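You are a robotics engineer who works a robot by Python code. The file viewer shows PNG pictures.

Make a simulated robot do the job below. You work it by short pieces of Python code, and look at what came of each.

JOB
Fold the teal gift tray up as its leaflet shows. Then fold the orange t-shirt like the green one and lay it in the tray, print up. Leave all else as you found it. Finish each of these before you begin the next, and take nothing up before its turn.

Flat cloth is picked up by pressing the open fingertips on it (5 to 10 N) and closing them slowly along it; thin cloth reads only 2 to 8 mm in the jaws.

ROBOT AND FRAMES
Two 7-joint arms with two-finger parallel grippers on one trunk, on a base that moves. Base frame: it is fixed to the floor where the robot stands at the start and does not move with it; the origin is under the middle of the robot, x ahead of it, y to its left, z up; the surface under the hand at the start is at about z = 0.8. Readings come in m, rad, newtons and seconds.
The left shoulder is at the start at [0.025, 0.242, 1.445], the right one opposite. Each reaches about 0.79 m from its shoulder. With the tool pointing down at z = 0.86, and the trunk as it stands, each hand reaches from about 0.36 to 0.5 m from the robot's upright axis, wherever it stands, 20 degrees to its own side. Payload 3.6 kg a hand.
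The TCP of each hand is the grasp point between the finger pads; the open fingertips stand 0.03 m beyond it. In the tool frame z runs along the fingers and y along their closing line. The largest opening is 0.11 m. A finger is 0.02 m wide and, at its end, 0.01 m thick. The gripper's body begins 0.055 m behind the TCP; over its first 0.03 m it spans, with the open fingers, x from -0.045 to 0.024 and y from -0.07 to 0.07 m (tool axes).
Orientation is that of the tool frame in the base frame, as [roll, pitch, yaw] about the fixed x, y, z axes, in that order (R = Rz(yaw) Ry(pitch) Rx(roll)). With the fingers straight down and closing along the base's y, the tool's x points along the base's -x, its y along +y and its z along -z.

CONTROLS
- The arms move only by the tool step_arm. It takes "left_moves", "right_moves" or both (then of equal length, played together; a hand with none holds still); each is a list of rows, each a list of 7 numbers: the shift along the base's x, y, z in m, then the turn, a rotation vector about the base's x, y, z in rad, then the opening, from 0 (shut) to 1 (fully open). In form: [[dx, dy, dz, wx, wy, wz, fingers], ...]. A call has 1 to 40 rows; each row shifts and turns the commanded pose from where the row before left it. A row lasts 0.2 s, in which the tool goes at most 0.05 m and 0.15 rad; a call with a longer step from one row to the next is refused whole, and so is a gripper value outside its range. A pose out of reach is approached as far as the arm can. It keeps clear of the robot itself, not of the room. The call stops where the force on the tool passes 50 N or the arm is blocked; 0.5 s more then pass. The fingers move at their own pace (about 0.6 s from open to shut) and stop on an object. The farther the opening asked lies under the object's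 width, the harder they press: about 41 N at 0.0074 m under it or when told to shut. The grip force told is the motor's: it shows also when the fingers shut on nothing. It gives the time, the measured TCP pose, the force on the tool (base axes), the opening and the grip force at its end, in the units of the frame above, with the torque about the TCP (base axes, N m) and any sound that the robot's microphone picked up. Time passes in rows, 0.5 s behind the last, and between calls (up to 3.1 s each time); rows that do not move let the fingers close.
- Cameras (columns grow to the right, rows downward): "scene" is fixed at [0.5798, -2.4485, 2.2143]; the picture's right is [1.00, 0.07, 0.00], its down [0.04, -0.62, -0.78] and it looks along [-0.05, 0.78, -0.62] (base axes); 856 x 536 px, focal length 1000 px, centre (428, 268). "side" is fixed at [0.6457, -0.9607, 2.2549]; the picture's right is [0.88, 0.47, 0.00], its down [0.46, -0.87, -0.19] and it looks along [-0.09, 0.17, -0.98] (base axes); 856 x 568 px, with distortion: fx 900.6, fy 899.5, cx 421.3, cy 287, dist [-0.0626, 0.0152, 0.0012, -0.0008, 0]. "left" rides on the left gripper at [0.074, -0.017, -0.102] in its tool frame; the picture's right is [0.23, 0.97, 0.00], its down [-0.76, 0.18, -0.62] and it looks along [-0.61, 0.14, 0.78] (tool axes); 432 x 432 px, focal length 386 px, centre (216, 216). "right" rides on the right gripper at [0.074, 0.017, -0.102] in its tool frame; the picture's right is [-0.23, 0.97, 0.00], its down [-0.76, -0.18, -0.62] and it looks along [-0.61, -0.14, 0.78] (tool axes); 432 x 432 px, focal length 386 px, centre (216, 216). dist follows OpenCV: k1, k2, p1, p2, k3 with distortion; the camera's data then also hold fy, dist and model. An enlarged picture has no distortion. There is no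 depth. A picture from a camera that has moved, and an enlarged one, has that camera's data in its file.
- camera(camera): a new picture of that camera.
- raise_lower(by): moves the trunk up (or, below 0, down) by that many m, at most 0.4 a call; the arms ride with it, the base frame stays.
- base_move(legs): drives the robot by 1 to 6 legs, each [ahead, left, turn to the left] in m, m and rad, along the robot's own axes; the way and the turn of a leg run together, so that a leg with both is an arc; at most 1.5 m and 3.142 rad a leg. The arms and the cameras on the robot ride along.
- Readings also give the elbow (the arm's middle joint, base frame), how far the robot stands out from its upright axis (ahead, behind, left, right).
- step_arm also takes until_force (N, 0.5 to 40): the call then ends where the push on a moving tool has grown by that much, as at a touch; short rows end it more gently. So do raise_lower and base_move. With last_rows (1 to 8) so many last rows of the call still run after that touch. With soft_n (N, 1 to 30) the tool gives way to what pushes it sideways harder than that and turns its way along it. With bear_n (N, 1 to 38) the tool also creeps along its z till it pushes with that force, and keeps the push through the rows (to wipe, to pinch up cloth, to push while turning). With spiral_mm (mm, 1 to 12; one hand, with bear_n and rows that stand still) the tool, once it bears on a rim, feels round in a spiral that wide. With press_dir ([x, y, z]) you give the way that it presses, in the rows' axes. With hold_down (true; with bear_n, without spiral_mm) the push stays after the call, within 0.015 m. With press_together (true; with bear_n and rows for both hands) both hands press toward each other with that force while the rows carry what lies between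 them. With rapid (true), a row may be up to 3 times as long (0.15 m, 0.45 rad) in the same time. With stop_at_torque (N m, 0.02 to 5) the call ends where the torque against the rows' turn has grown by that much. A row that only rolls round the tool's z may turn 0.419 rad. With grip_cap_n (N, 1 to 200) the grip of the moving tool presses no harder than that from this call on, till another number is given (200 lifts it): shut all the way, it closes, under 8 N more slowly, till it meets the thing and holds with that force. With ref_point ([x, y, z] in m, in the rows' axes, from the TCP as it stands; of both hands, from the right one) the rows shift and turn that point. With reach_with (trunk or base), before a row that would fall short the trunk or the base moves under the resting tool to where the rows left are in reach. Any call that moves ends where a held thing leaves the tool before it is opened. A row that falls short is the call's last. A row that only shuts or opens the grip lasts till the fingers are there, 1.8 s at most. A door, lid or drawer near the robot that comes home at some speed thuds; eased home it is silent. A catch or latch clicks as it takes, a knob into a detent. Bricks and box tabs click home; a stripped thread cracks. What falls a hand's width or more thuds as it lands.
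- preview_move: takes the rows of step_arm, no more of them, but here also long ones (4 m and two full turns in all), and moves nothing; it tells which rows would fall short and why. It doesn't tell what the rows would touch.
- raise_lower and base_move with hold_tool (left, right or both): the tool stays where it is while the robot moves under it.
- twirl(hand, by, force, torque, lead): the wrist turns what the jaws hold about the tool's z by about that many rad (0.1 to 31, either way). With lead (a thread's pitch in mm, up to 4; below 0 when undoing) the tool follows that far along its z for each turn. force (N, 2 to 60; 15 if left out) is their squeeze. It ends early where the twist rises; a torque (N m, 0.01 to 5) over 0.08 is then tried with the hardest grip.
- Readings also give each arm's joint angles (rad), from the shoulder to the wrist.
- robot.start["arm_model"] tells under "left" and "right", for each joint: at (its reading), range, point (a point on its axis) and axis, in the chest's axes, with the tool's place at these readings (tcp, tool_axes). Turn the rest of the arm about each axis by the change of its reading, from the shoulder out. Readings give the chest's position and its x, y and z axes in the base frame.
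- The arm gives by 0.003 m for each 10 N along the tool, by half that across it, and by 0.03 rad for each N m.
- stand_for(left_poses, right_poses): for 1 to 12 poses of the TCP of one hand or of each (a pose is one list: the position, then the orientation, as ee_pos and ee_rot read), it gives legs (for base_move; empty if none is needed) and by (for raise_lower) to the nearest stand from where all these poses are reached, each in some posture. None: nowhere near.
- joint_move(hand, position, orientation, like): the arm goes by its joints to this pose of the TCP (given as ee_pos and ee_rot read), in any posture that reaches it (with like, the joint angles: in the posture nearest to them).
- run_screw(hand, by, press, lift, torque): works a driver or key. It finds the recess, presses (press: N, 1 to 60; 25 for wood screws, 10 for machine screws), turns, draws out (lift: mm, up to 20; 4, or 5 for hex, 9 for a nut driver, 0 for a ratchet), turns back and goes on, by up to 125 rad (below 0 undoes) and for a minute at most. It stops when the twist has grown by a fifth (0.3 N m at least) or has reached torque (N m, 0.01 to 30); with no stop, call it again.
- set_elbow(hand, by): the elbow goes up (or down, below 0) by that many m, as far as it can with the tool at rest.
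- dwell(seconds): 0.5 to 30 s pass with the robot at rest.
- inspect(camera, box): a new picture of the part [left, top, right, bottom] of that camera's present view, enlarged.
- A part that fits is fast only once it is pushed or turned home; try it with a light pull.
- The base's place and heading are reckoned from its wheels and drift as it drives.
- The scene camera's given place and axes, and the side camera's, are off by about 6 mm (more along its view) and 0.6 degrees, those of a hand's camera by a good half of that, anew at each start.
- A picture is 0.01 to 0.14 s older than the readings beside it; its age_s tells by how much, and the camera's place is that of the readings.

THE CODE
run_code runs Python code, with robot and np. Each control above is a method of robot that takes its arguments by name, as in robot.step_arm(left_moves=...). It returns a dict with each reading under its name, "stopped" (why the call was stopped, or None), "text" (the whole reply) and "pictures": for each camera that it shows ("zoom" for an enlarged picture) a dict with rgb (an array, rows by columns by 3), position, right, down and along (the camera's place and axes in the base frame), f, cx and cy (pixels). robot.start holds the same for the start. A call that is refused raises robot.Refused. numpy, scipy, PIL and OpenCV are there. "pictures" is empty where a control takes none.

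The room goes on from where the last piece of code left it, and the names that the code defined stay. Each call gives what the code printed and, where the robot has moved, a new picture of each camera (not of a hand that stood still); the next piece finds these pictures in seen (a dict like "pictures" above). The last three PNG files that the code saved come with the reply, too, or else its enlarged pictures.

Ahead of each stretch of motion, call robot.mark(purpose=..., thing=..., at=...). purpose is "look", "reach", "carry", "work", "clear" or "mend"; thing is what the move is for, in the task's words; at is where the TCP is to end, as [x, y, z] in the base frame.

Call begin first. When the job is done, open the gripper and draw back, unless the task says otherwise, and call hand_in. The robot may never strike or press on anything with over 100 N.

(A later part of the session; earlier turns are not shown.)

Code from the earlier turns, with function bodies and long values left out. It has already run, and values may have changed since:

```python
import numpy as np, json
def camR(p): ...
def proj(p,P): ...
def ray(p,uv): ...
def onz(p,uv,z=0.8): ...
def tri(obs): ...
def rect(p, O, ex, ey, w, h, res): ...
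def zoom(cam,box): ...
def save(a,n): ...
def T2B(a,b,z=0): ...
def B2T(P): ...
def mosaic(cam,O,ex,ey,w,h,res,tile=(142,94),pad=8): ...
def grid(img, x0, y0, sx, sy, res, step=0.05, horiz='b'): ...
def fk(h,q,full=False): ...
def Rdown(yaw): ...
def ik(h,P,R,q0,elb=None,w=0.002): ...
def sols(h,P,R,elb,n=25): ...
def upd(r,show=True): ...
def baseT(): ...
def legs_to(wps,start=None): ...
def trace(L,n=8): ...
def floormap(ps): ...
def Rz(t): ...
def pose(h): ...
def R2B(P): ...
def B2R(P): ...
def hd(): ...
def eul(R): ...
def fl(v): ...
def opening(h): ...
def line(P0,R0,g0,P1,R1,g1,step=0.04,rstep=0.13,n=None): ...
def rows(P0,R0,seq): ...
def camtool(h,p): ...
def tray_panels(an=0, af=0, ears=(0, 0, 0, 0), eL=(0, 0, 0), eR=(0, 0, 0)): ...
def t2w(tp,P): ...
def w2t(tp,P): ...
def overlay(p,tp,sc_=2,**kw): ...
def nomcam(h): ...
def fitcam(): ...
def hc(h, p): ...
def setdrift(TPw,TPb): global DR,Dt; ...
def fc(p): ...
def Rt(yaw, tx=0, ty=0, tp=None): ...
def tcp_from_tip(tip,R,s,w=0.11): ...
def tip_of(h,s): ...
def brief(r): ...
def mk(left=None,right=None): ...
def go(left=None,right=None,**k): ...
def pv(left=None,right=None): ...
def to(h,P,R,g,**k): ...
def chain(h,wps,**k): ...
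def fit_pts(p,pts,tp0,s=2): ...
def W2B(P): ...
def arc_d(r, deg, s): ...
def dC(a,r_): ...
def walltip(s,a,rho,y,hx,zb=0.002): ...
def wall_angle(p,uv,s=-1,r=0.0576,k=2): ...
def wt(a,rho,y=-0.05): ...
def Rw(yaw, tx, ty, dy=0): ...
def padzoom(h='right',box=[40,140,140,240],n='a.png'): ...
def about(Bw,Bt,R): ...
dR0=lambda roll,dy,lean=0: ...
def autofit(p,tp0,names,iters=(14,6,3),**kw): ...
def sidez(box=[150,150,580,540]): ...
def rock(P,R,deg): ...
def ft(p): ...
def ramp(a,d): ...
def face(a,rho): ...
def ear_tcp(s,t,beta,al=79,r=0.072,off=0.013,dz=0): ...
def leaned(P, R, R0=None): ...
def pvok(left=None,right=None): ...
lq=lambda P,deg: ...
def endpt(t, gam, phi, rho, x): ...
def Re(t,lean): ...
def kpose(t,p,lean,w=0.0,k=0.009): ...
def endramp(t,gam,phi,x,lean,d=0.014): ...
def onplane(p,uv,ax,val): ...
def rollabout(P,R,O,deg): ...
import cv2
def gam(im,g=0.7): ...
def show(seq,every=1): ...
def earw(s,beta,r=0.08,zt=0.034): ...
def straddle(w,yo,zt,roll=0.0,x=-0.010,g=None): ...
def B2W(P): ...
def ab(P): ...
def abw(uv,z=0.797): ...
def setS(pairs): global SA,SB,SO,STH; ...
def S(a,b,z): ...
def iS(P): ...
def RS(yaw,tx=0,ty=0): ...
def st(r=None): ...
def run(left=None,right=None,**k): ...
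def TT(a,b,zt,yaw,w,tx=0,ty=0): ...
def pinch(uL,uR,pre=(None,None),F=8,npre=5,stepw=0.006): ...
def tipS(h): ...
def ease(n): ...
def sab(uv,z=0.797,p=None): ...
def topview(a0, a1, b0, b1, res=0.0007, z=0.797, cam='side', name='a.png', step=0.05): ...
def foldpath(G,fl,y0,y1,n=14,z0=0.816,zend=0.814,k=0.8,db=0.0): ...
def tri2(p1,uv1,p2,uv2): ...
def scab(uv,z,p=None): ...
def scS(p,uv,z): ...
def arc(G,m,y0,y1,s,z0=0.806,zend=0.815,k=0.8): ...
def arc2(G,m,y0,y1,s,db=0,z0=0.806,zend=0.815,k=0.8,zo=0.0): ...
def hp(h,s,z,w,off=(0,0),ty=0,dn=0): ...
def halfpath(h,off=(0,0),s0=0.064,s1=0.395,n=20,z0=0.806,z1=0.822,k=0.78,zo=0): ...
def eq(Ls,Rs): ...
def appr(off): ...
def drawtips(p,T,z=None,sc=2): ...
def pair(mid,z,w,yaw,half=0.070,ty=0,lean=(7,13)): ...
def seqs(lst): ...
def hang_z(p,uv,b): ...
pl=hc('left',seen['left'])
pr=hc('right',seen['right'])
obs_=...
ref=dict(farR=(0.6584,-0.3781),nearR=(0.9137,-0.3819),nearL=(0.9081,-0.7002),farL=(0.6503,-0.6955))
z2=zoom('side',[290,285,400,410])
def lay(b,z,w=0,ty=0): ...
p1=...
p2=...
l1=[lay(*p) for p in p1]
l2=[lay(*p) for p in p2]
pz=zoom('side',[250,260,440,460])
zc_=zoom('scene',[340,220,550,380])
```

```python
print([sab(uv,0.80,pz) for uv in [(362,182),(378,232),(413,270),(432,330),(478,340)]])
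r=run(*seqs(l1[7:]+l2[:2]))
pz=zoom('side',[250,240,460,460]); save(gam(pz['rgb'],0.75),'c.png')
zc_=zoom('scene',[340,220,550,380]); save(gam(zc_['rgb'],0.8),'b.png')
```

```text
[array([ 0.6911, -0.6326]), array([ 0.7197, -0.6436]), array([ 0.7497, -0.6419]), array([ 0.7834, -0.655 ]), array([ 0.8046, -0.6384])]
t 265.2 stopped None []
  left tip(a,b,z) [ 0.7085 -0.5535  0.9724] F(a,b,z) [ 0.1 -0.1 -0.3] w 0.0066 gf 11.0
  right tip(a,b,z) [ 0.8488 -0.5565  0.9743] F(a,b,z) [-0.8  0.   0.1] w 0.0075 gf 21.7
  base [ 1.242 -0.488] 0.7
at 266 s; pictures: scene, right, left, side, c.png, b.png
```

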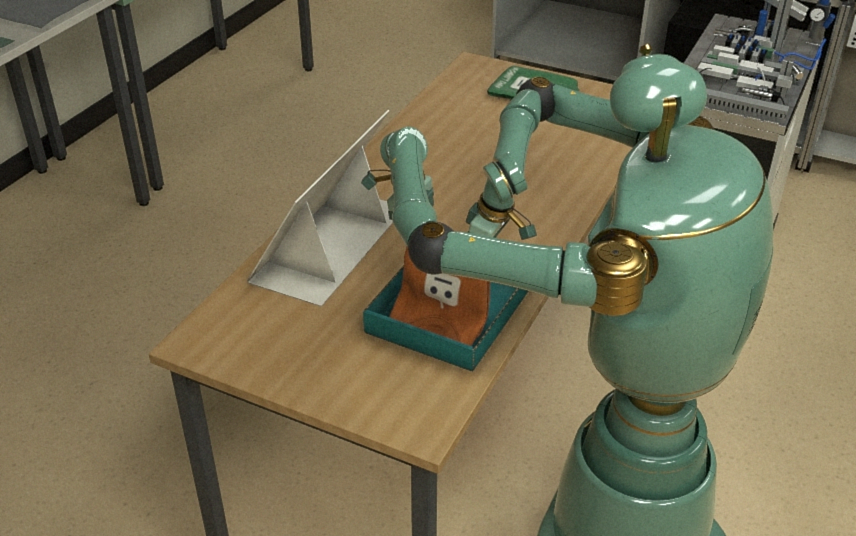

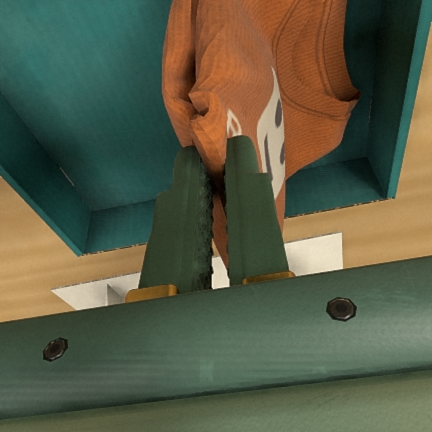

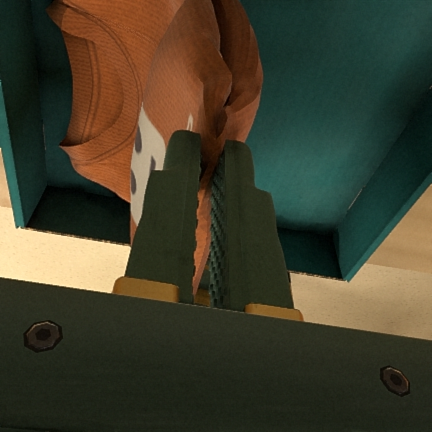

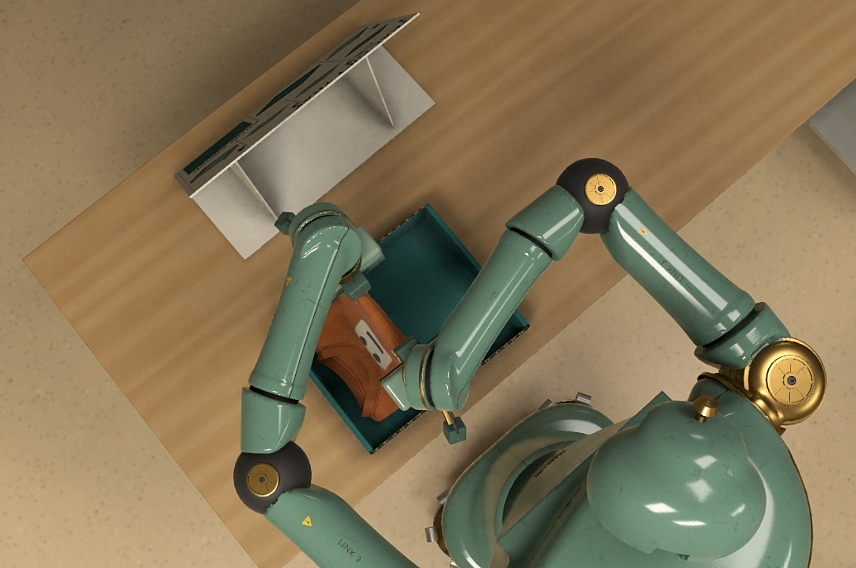

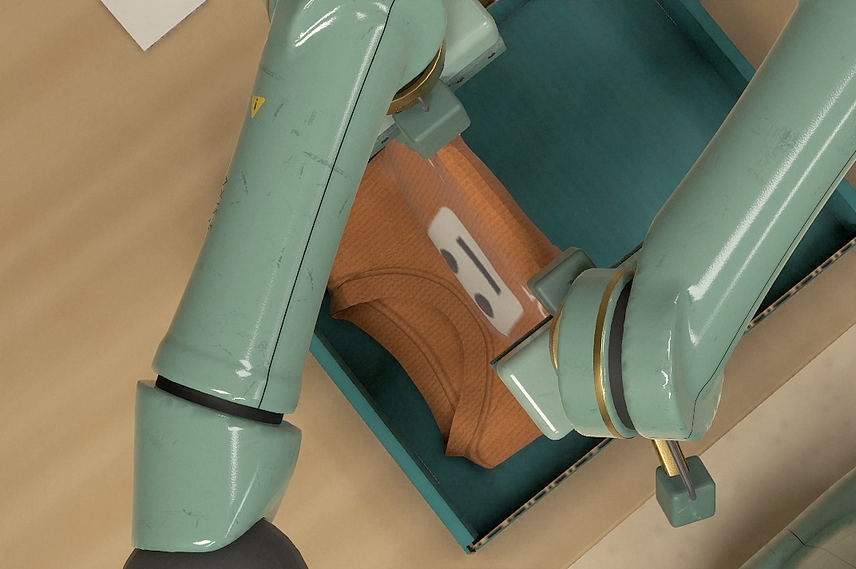

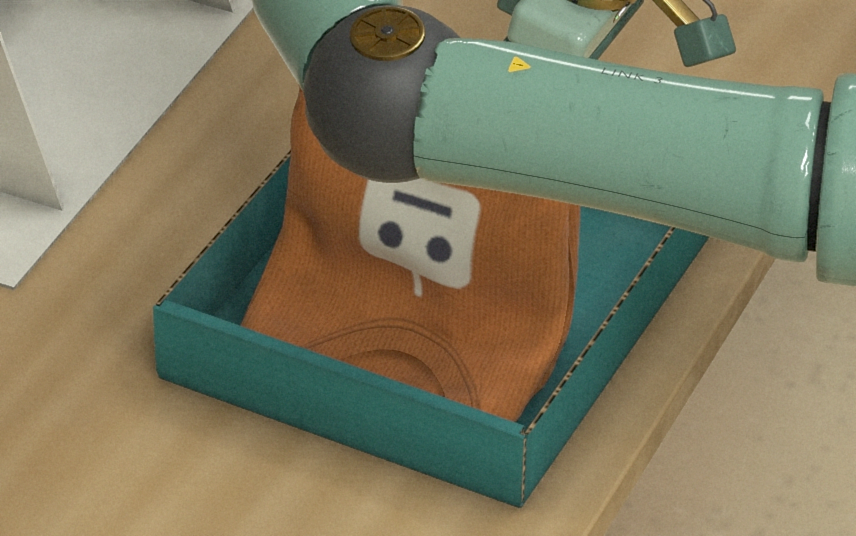

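```python
r=run(*seqs(l2[2:]+[lay(-0.440,0.825)]))
pz=zoom('side',[260,190,540,465]); save(gam(pz['rgb'],0.75),'c.png')
zc_=zoom('scene',[350,220,550,380]); save(gam(zc_['rgb'],0.8),'b.png')
pl=hc('left',robot.camera(camera='left')['pictures']['left']); pr=hc('right',robot.camera(camera='right')['pictures']['right'])
save(cv2.resize(np.hstack([gam(pl['rgb'],0.7),gam(pr['rgb'],0.7)]),None,fx=1.6,fy=1.6),'a.png')
```

```text
t 268.6 stopped None []
  left tip(a,b,z) [ 0.7114 -0.4262  0.8254] F(a,b,z) [ 0.4 -0.2  0.5] w 0.0066 gf 10.9
  right tip(a,b,z) [ 0.8512 -0.4294  0.8267] F(a,b,z) [-0.5 -0.3  0.6] w 0.0075 gf 21.5
  base [ 1.242 -0.488] 0.7
at 269 s; pictures: scene, right, left, side, c.png, b.png, a.png
```

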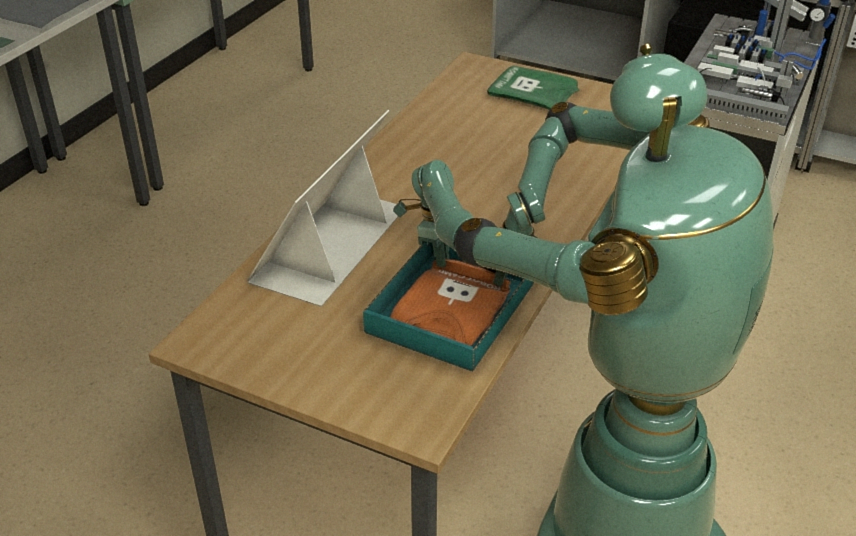

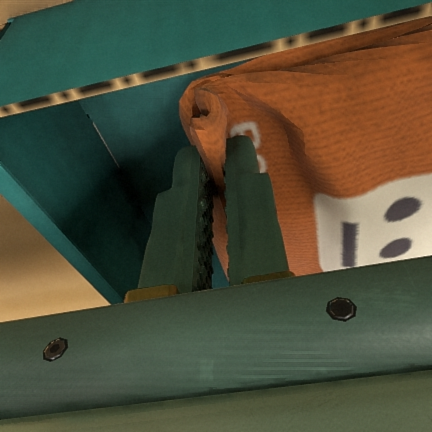

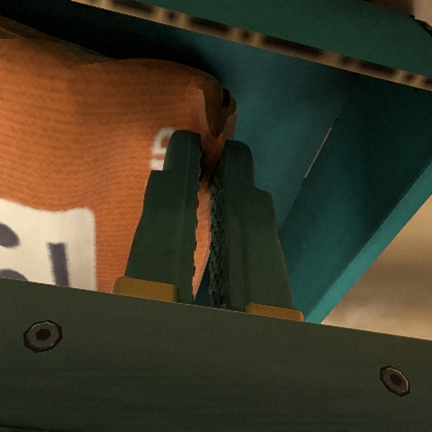

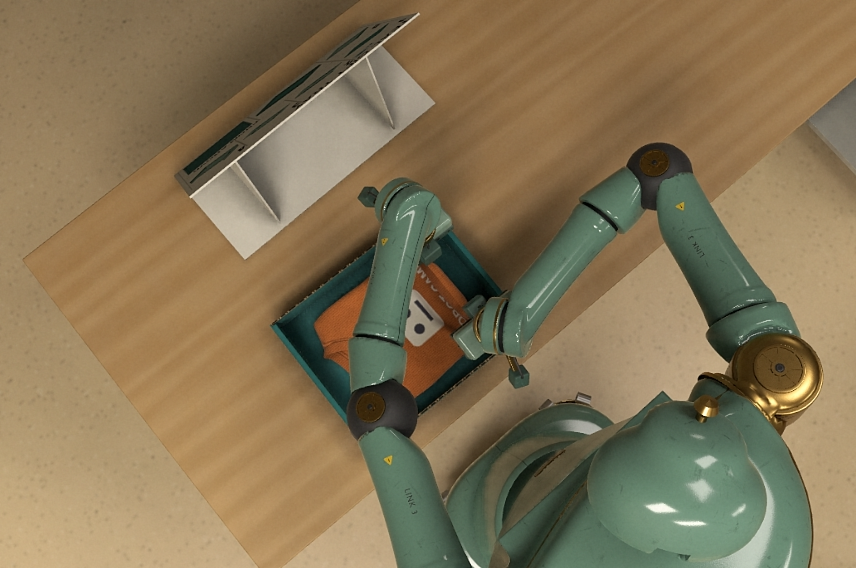

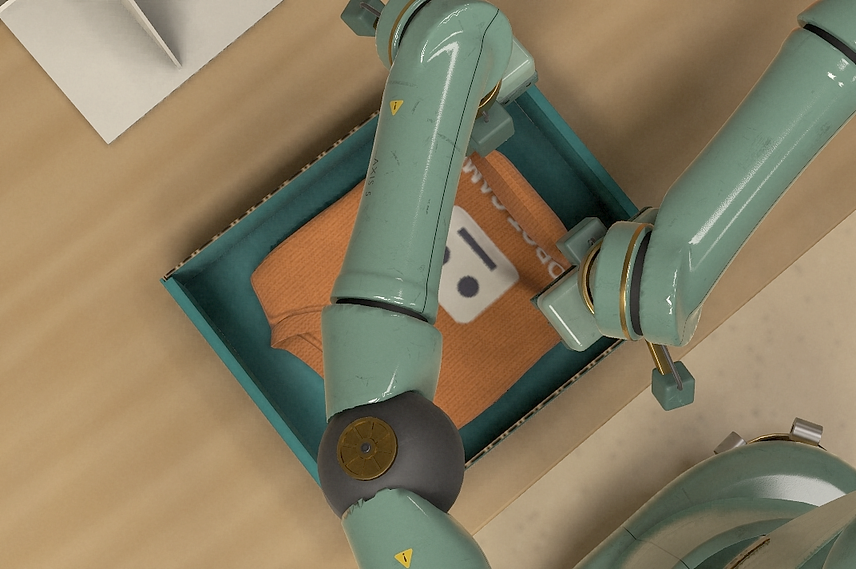

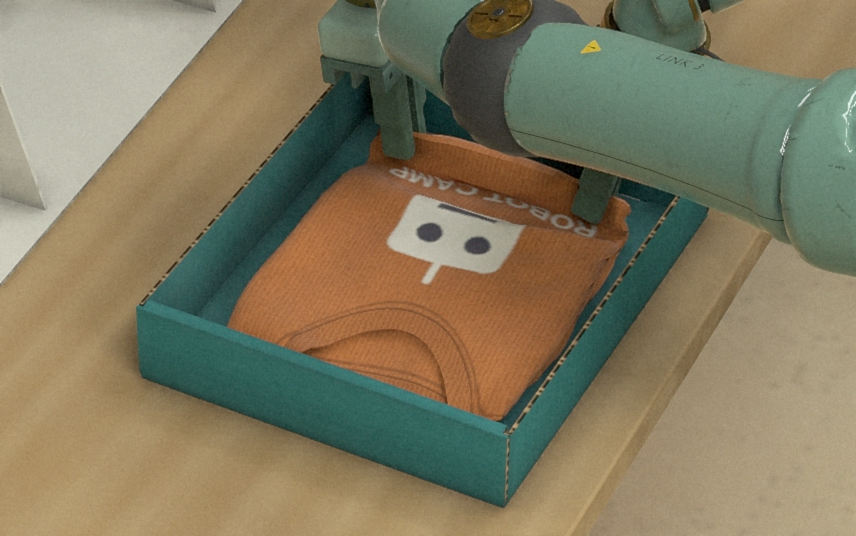

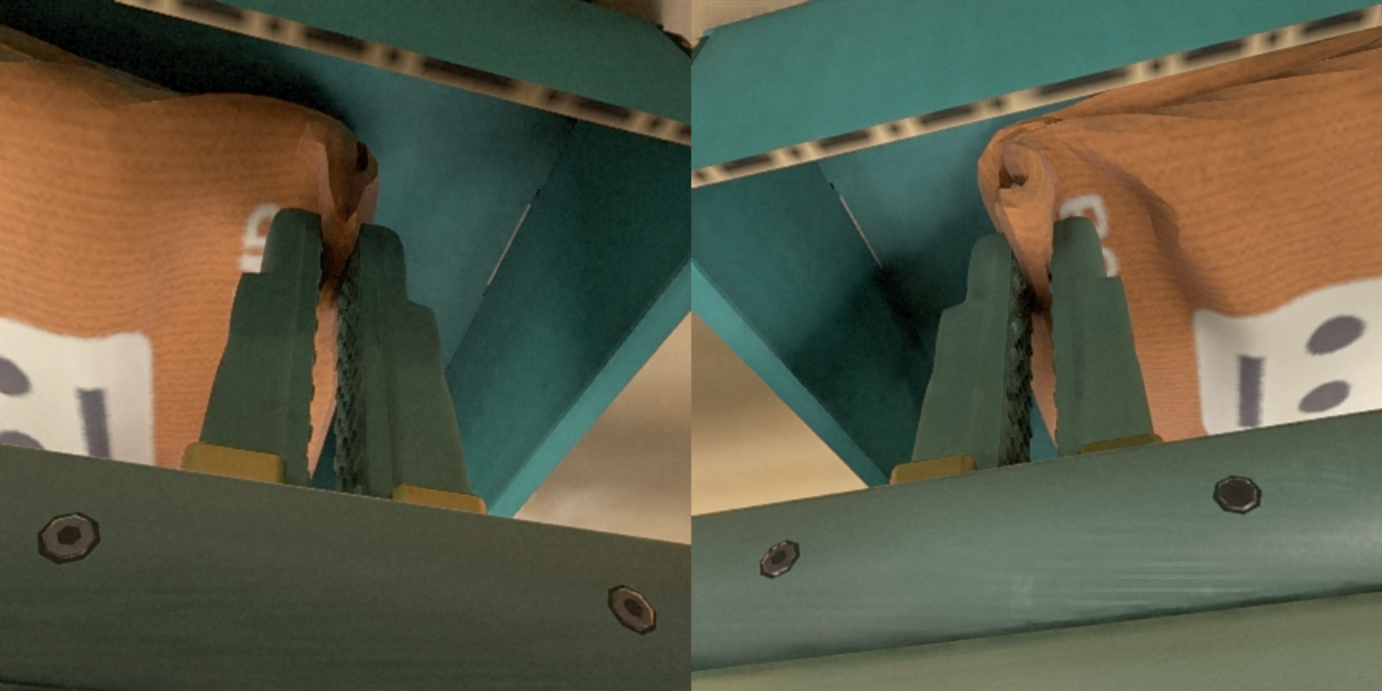

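```python
for nm,p,uv,z in [('L slot',pl,(531/1.6,207/1.6),0.800),('L slot',pl,(488/1.6,282/1.6),0.800),('L rim in',pl,(690/1.6,262/1.6),0.857),('L rim in',pl,(487/1.6,505/1.6),0.857),
   ('R slot',pr,((840-691)/1.6,197/1.6),0.800),('R rim in',pr,((692-691)/1.6,258/1.6),0.857),('R rim in',pr,((890-691)/1.6,480/1.6),0.857)]:
    print(nm,np.round(iS(onz(p,uv,z)),4))
print('collar',sab((272,346),0.815,pz),'shoulder',sab((252,277),0.815,pz))
```

```text
L slot [ 0.7044 -0.377   0.8   ]
L slot [ 0.7302 -0.3786  0.8   ]
L rim in [ 0.6766 -0.3734  0.857 ]
L rim in [ 0.7552 -0.3776  0.857 ]
R slot [ 0.8653 -0.3808  0.8   ]
R rim in [ 0.8981 -0.3797  0.857 ]
R rim in [ 0.8124 -0.377   0.857 ]
collar [ 0.7393 -0.6632] shoulder [ 0.6867 -0.6414]
at 269 s; pictures: none, as the robot has not moved
```

```python
rel=[lay(b,z,w) for b,z,w in [(-0.440,0.824,0.016),(-0.439,0.824,0.026),(-0.435,0.828,0.026),(-0.430,0.835,0.026),(-0.426,0.848,0.026),(-0.424,0.876,0.026),(-0.426,0.915,0.04)]]
if pvok(*seqs(rel)):
    robot.mark(purpose='clear',thing='orange t-shirt: let go of it in the tray',at=list(map(float,rel[-1][1][0])))
    r=run(*seqs(rel))
    pz=zoom('side',[260,190,540,465]); save(gam(pz['rgb'],0.75),'c.png')
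    zc_=zoom('scene',[350,220,550,380]); save(gam(zc_['rgb'],0.8),'b.png')
    pl=hc('left',robot.camera(camera='left')['pictures']['left']); pr=hc('right',robot.camera(camera='right')['pictures']['right'])
    save(cv2.resize(np.hstack([gam(pl['rgb'],0.7),gam(pr['rgb'],0.7)]),None,fx=1.6,fy=1.6),'a.png')
```

```text
every row is in reach
t 270.8 stopped None []
  left tip(a,b,z) [ 0.7111 -0.4129  0.9151] F(a,b,z) [-0.   0.1 -0.1] w 0.0405 gf 0.0
  right tip(a,b,z) [ 0.8522 -0.4157  0.9174] F(a,b,z) [ 0.4 -0.1  0.4] w 0.0405 gf 0.1
  base [ 1.242 -0.488] 0.7
at 271 s; pictures: scene, right, left, side, c.png, b.png, a.png
```

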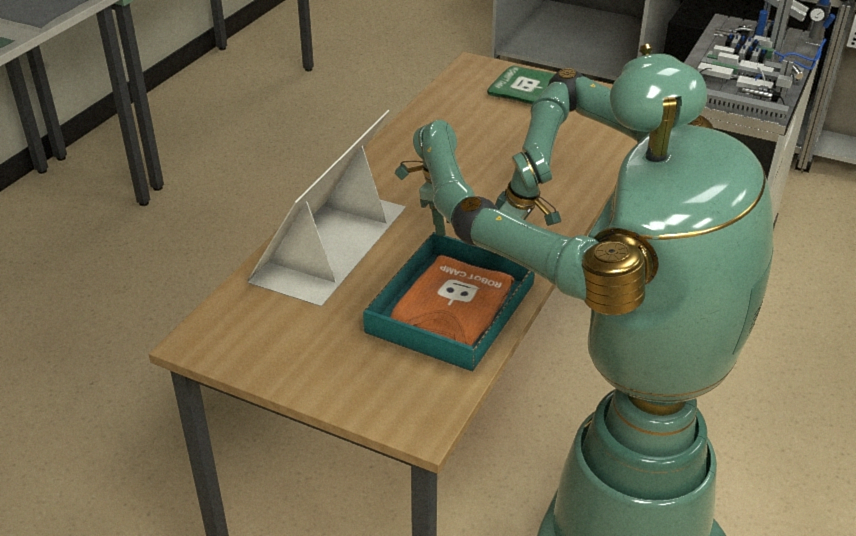

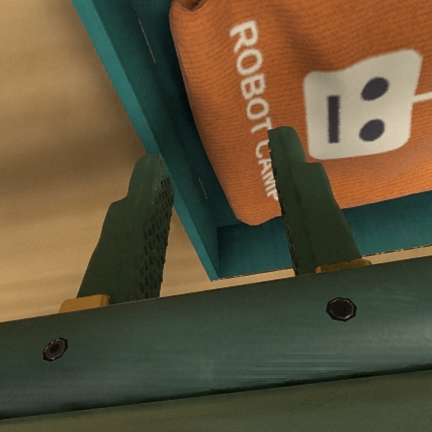

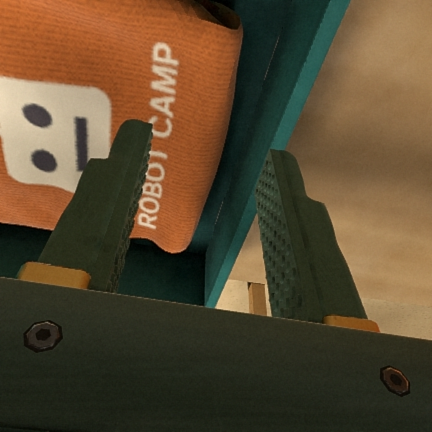

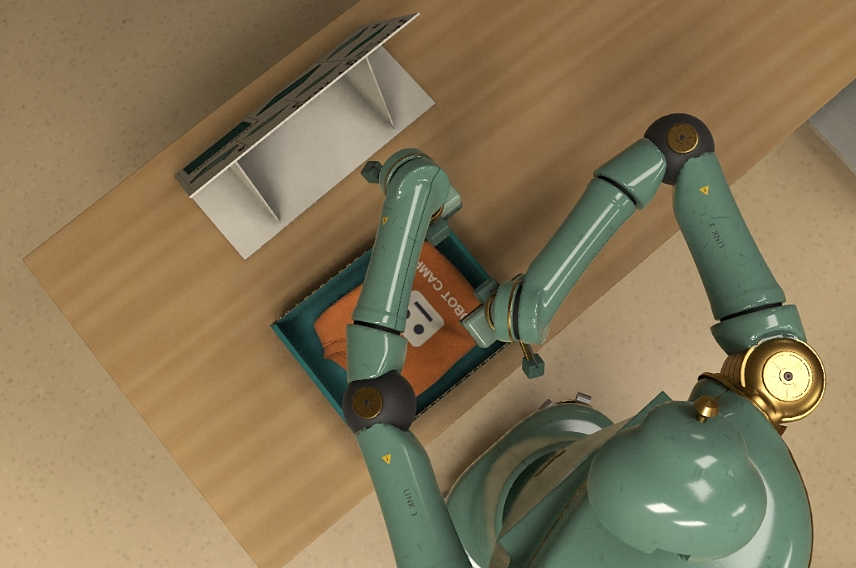

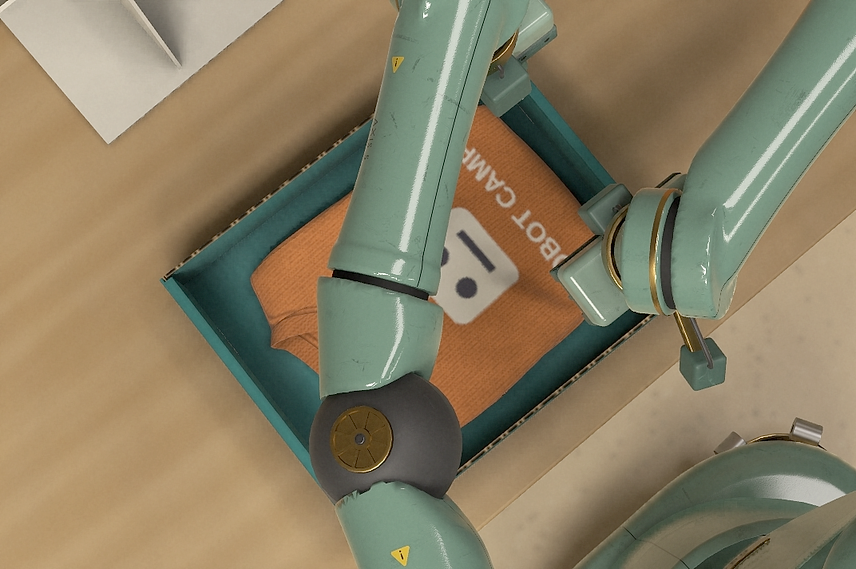

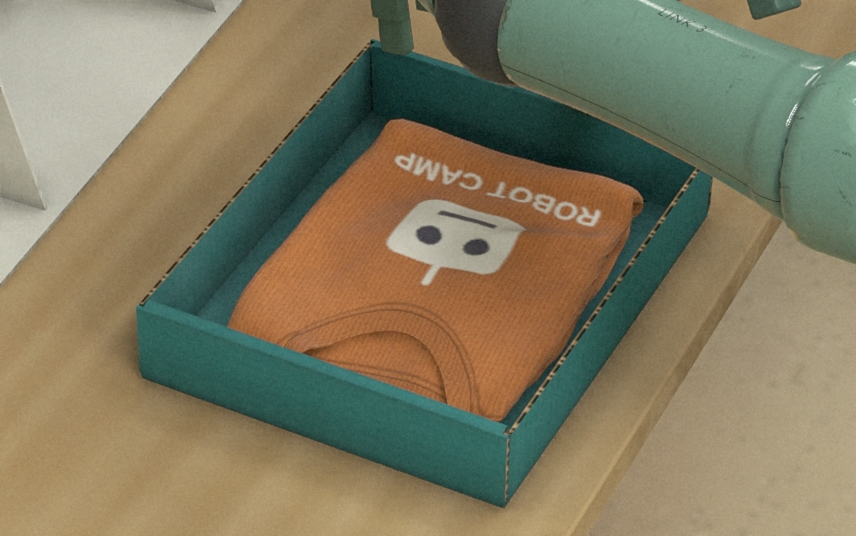

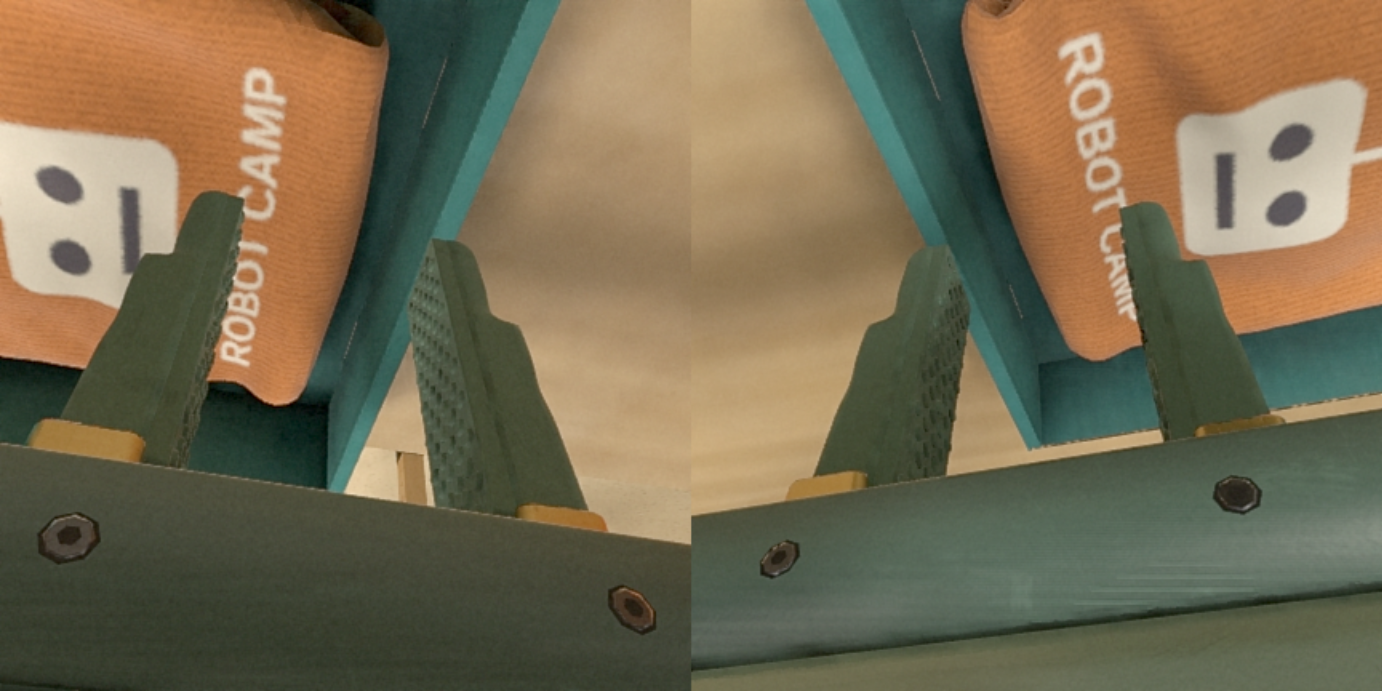

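```python
Lg=TT(0.84,-0.80,1.00,-135,0.11); Rg=TT(0.89,-0.20,1.00,30,0.11)
Ls=line(*pose('left'),opening('left'),*Lg,n=11); Rs=line(*pose('right'),opening('right'),*Rg,n=7); Ls,Rs=eq(Ls,Rs)
if pvok(Ls,Rs):
    robot.mark(purpose='clear',thing='draw both hands back from the tray',at=list(map(float,Rg[0])))
    r=run(Ls,Rs)
    im=topview(0.61,0.96,-0.74,-0.34,res=0.0005,z=0.82,name='a.png')
    zc_=zoom('scene',[350,220,550,380]); save(gam(zc_['rgb'],0.8),'b.png')
    pz=zoom('side',[260,190,540,465]); save(gam(pz['rgb'],0.7),'c.png')
```

```text
every row is in reach
t 273.5 stopped None []
  left tip(a,b,z) [ 0.8396 -0.7997  0.9993] F(a,b,z) [-0.5  0.3 -0.1] w 0.1095 gf 0.1
  right tip(a,b,z) [ 0.8894 -0.2002  0.9993] F(a,b,z) [ 0.1 -0.2 -0.2] w 0.1101 gf 0.1
  base [ 1.242 -0.488] 0.6
at 274 s; pictures: scene, right, left, side, a.png, b.png, c.png
```

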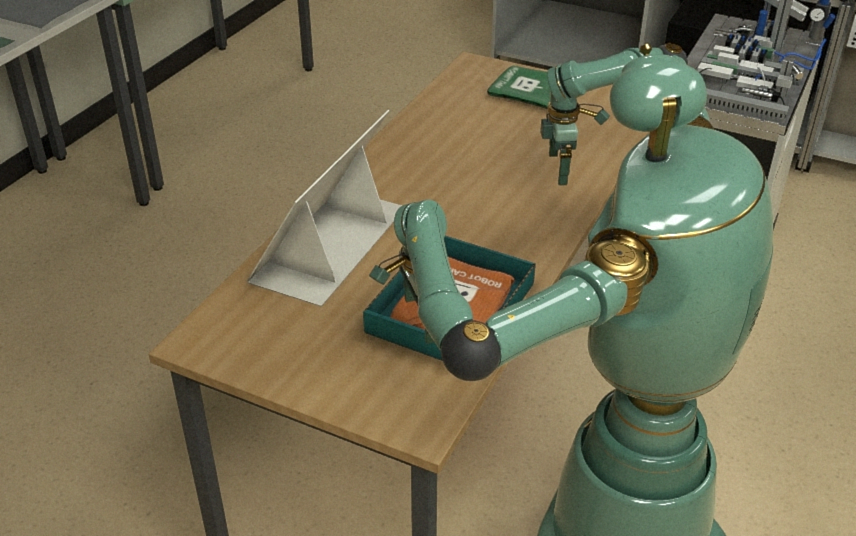

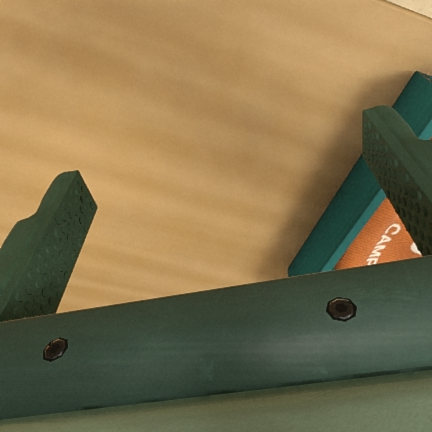

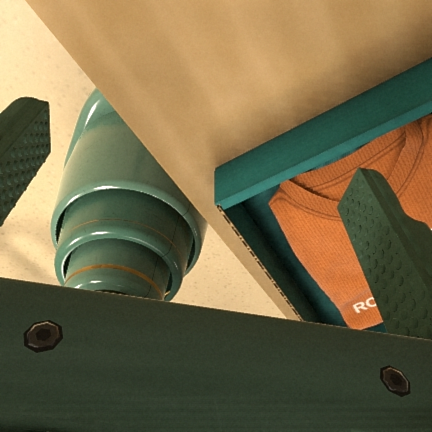

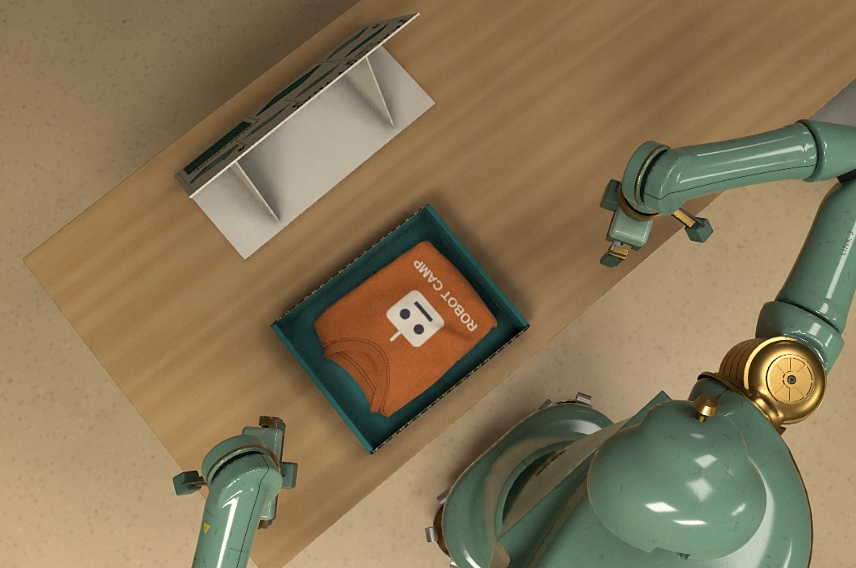

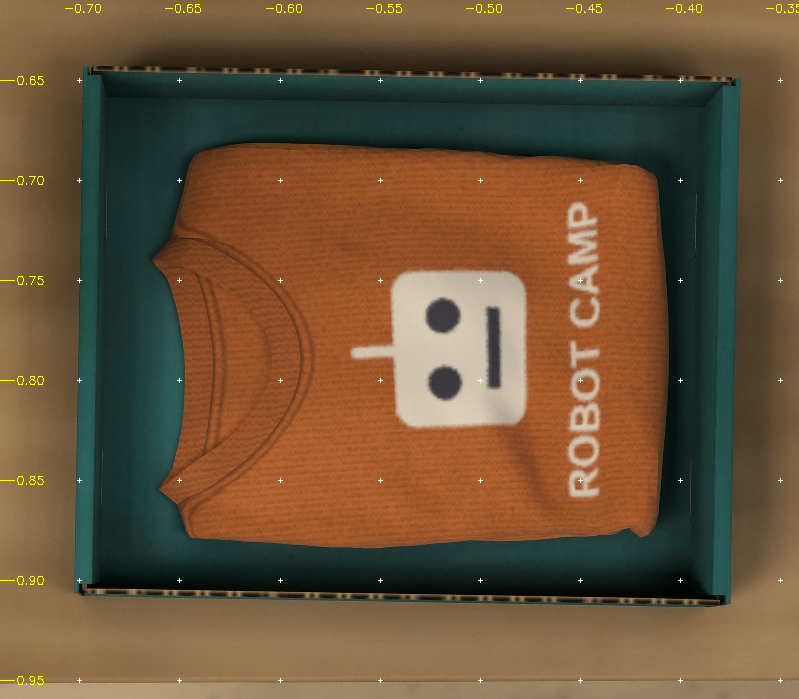

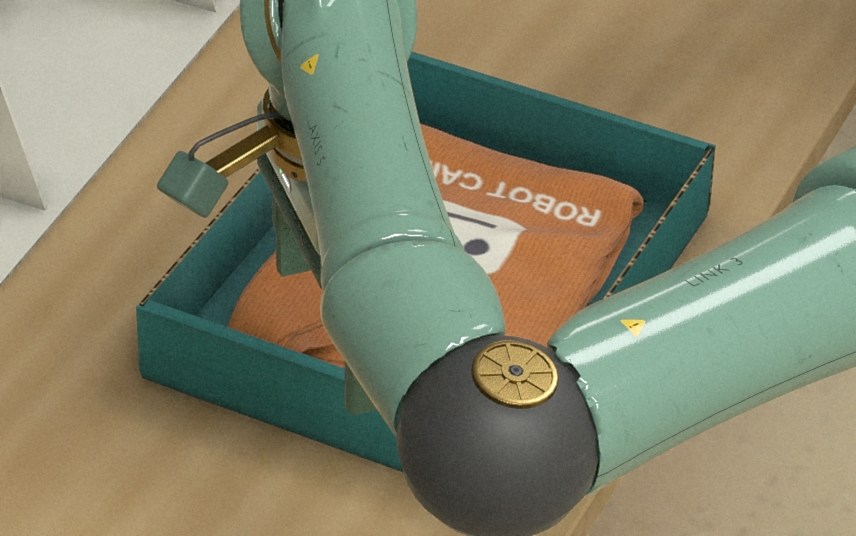

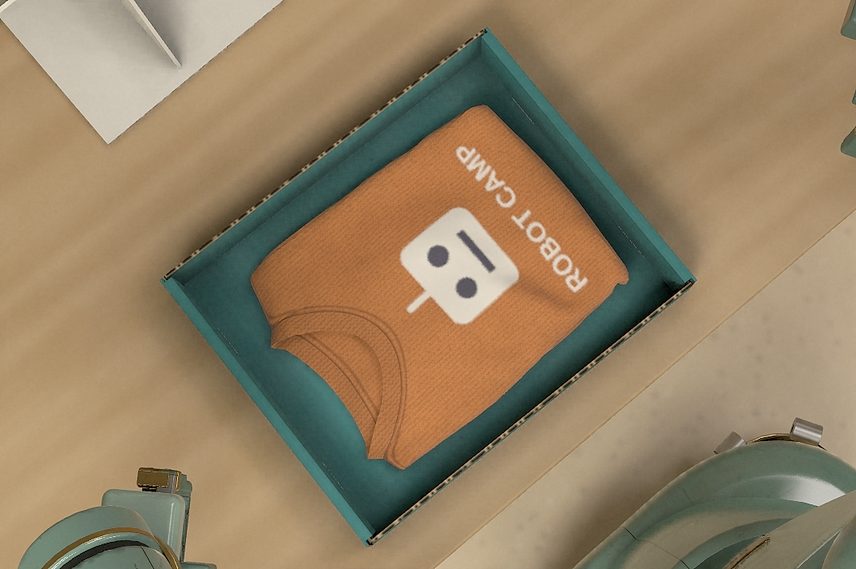

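```python
s0=robot.start['pictures']['scene']['rgb']; s1=robot.camera(camera='scene')['pictures']['scene']['rgb']
def shift(box):
    x0,y0,x1,y1=box
    a=cv2.cvtColor(s0[y0:y1,x0:x1],cv2.COLOR_RGB2GRAY).astype(np.float32); b=cv2.cvtColor(s1[y0:y1,x0:x1],cv2.COLOR_RGB2GRAY).astype(np.float32)
    return np.round(cv2.phaseCorrelate(a,b)[0],2)
print('green px shift',shift((482,60,542,108)),'leaflet',shift((240,105,395,310)))
save(np.hstack([s0[40:320,230:600],s1[40:320,230:600]]),'a.png')
zs_=zoom('scene',[440,250,540,320]); ps_=zoom('side',[400,250,500,345])
save(gam(zs_['rgb'],0.8),'b.png')
# height of the print's eye from two cameras
eye_side=(421,329); eye_scene=(467.8,297.5)
print(min((np.linalg.norm(sab(eye_side,z-0.002)-scS(seen['scene'],eye_scene,z)[:2]),round(z,3)) for z in np.arange(0.80,0.87,0.001)))
za=zoom('side',[415,215,535,335]); zb=zoom('side',[265,330,385,450]); save(np.vstack([gam(za['rgb'],0.55),gam(zb['rgb'],0.55)]),'c.png')
```

```text
green px shift [-0.02  0.1 ] leaflet [-0.03  0.05]
(np.float64(0.0027141786624701445), np.float64(0.821))
at 274 s; pictures: a.png, b.png, c.png
```

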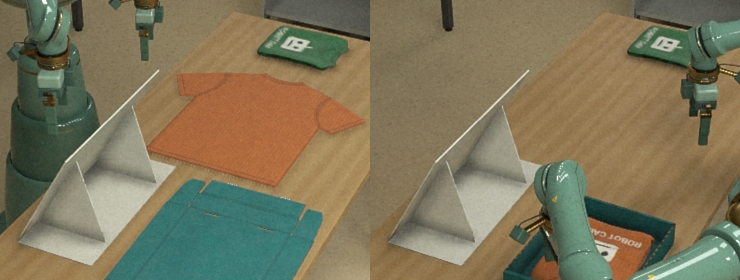

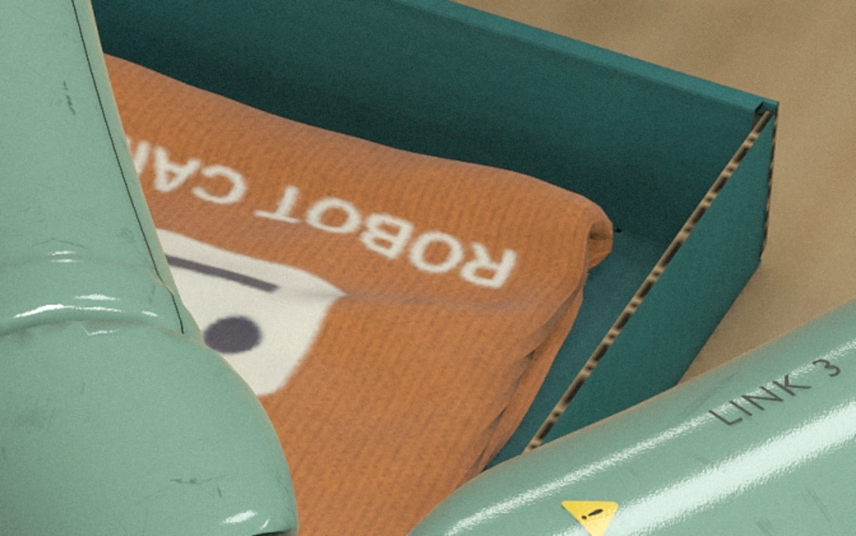

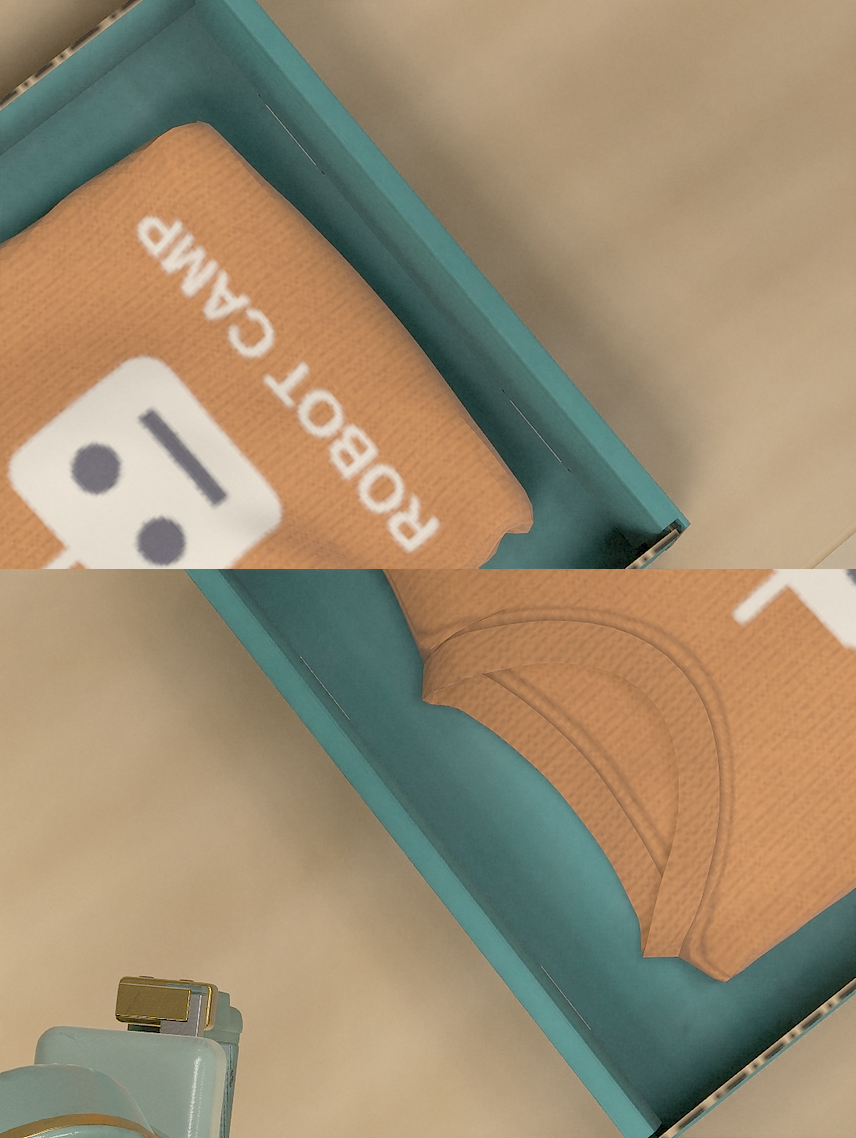

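Request:
hand_in()

```text
Handed in.
```

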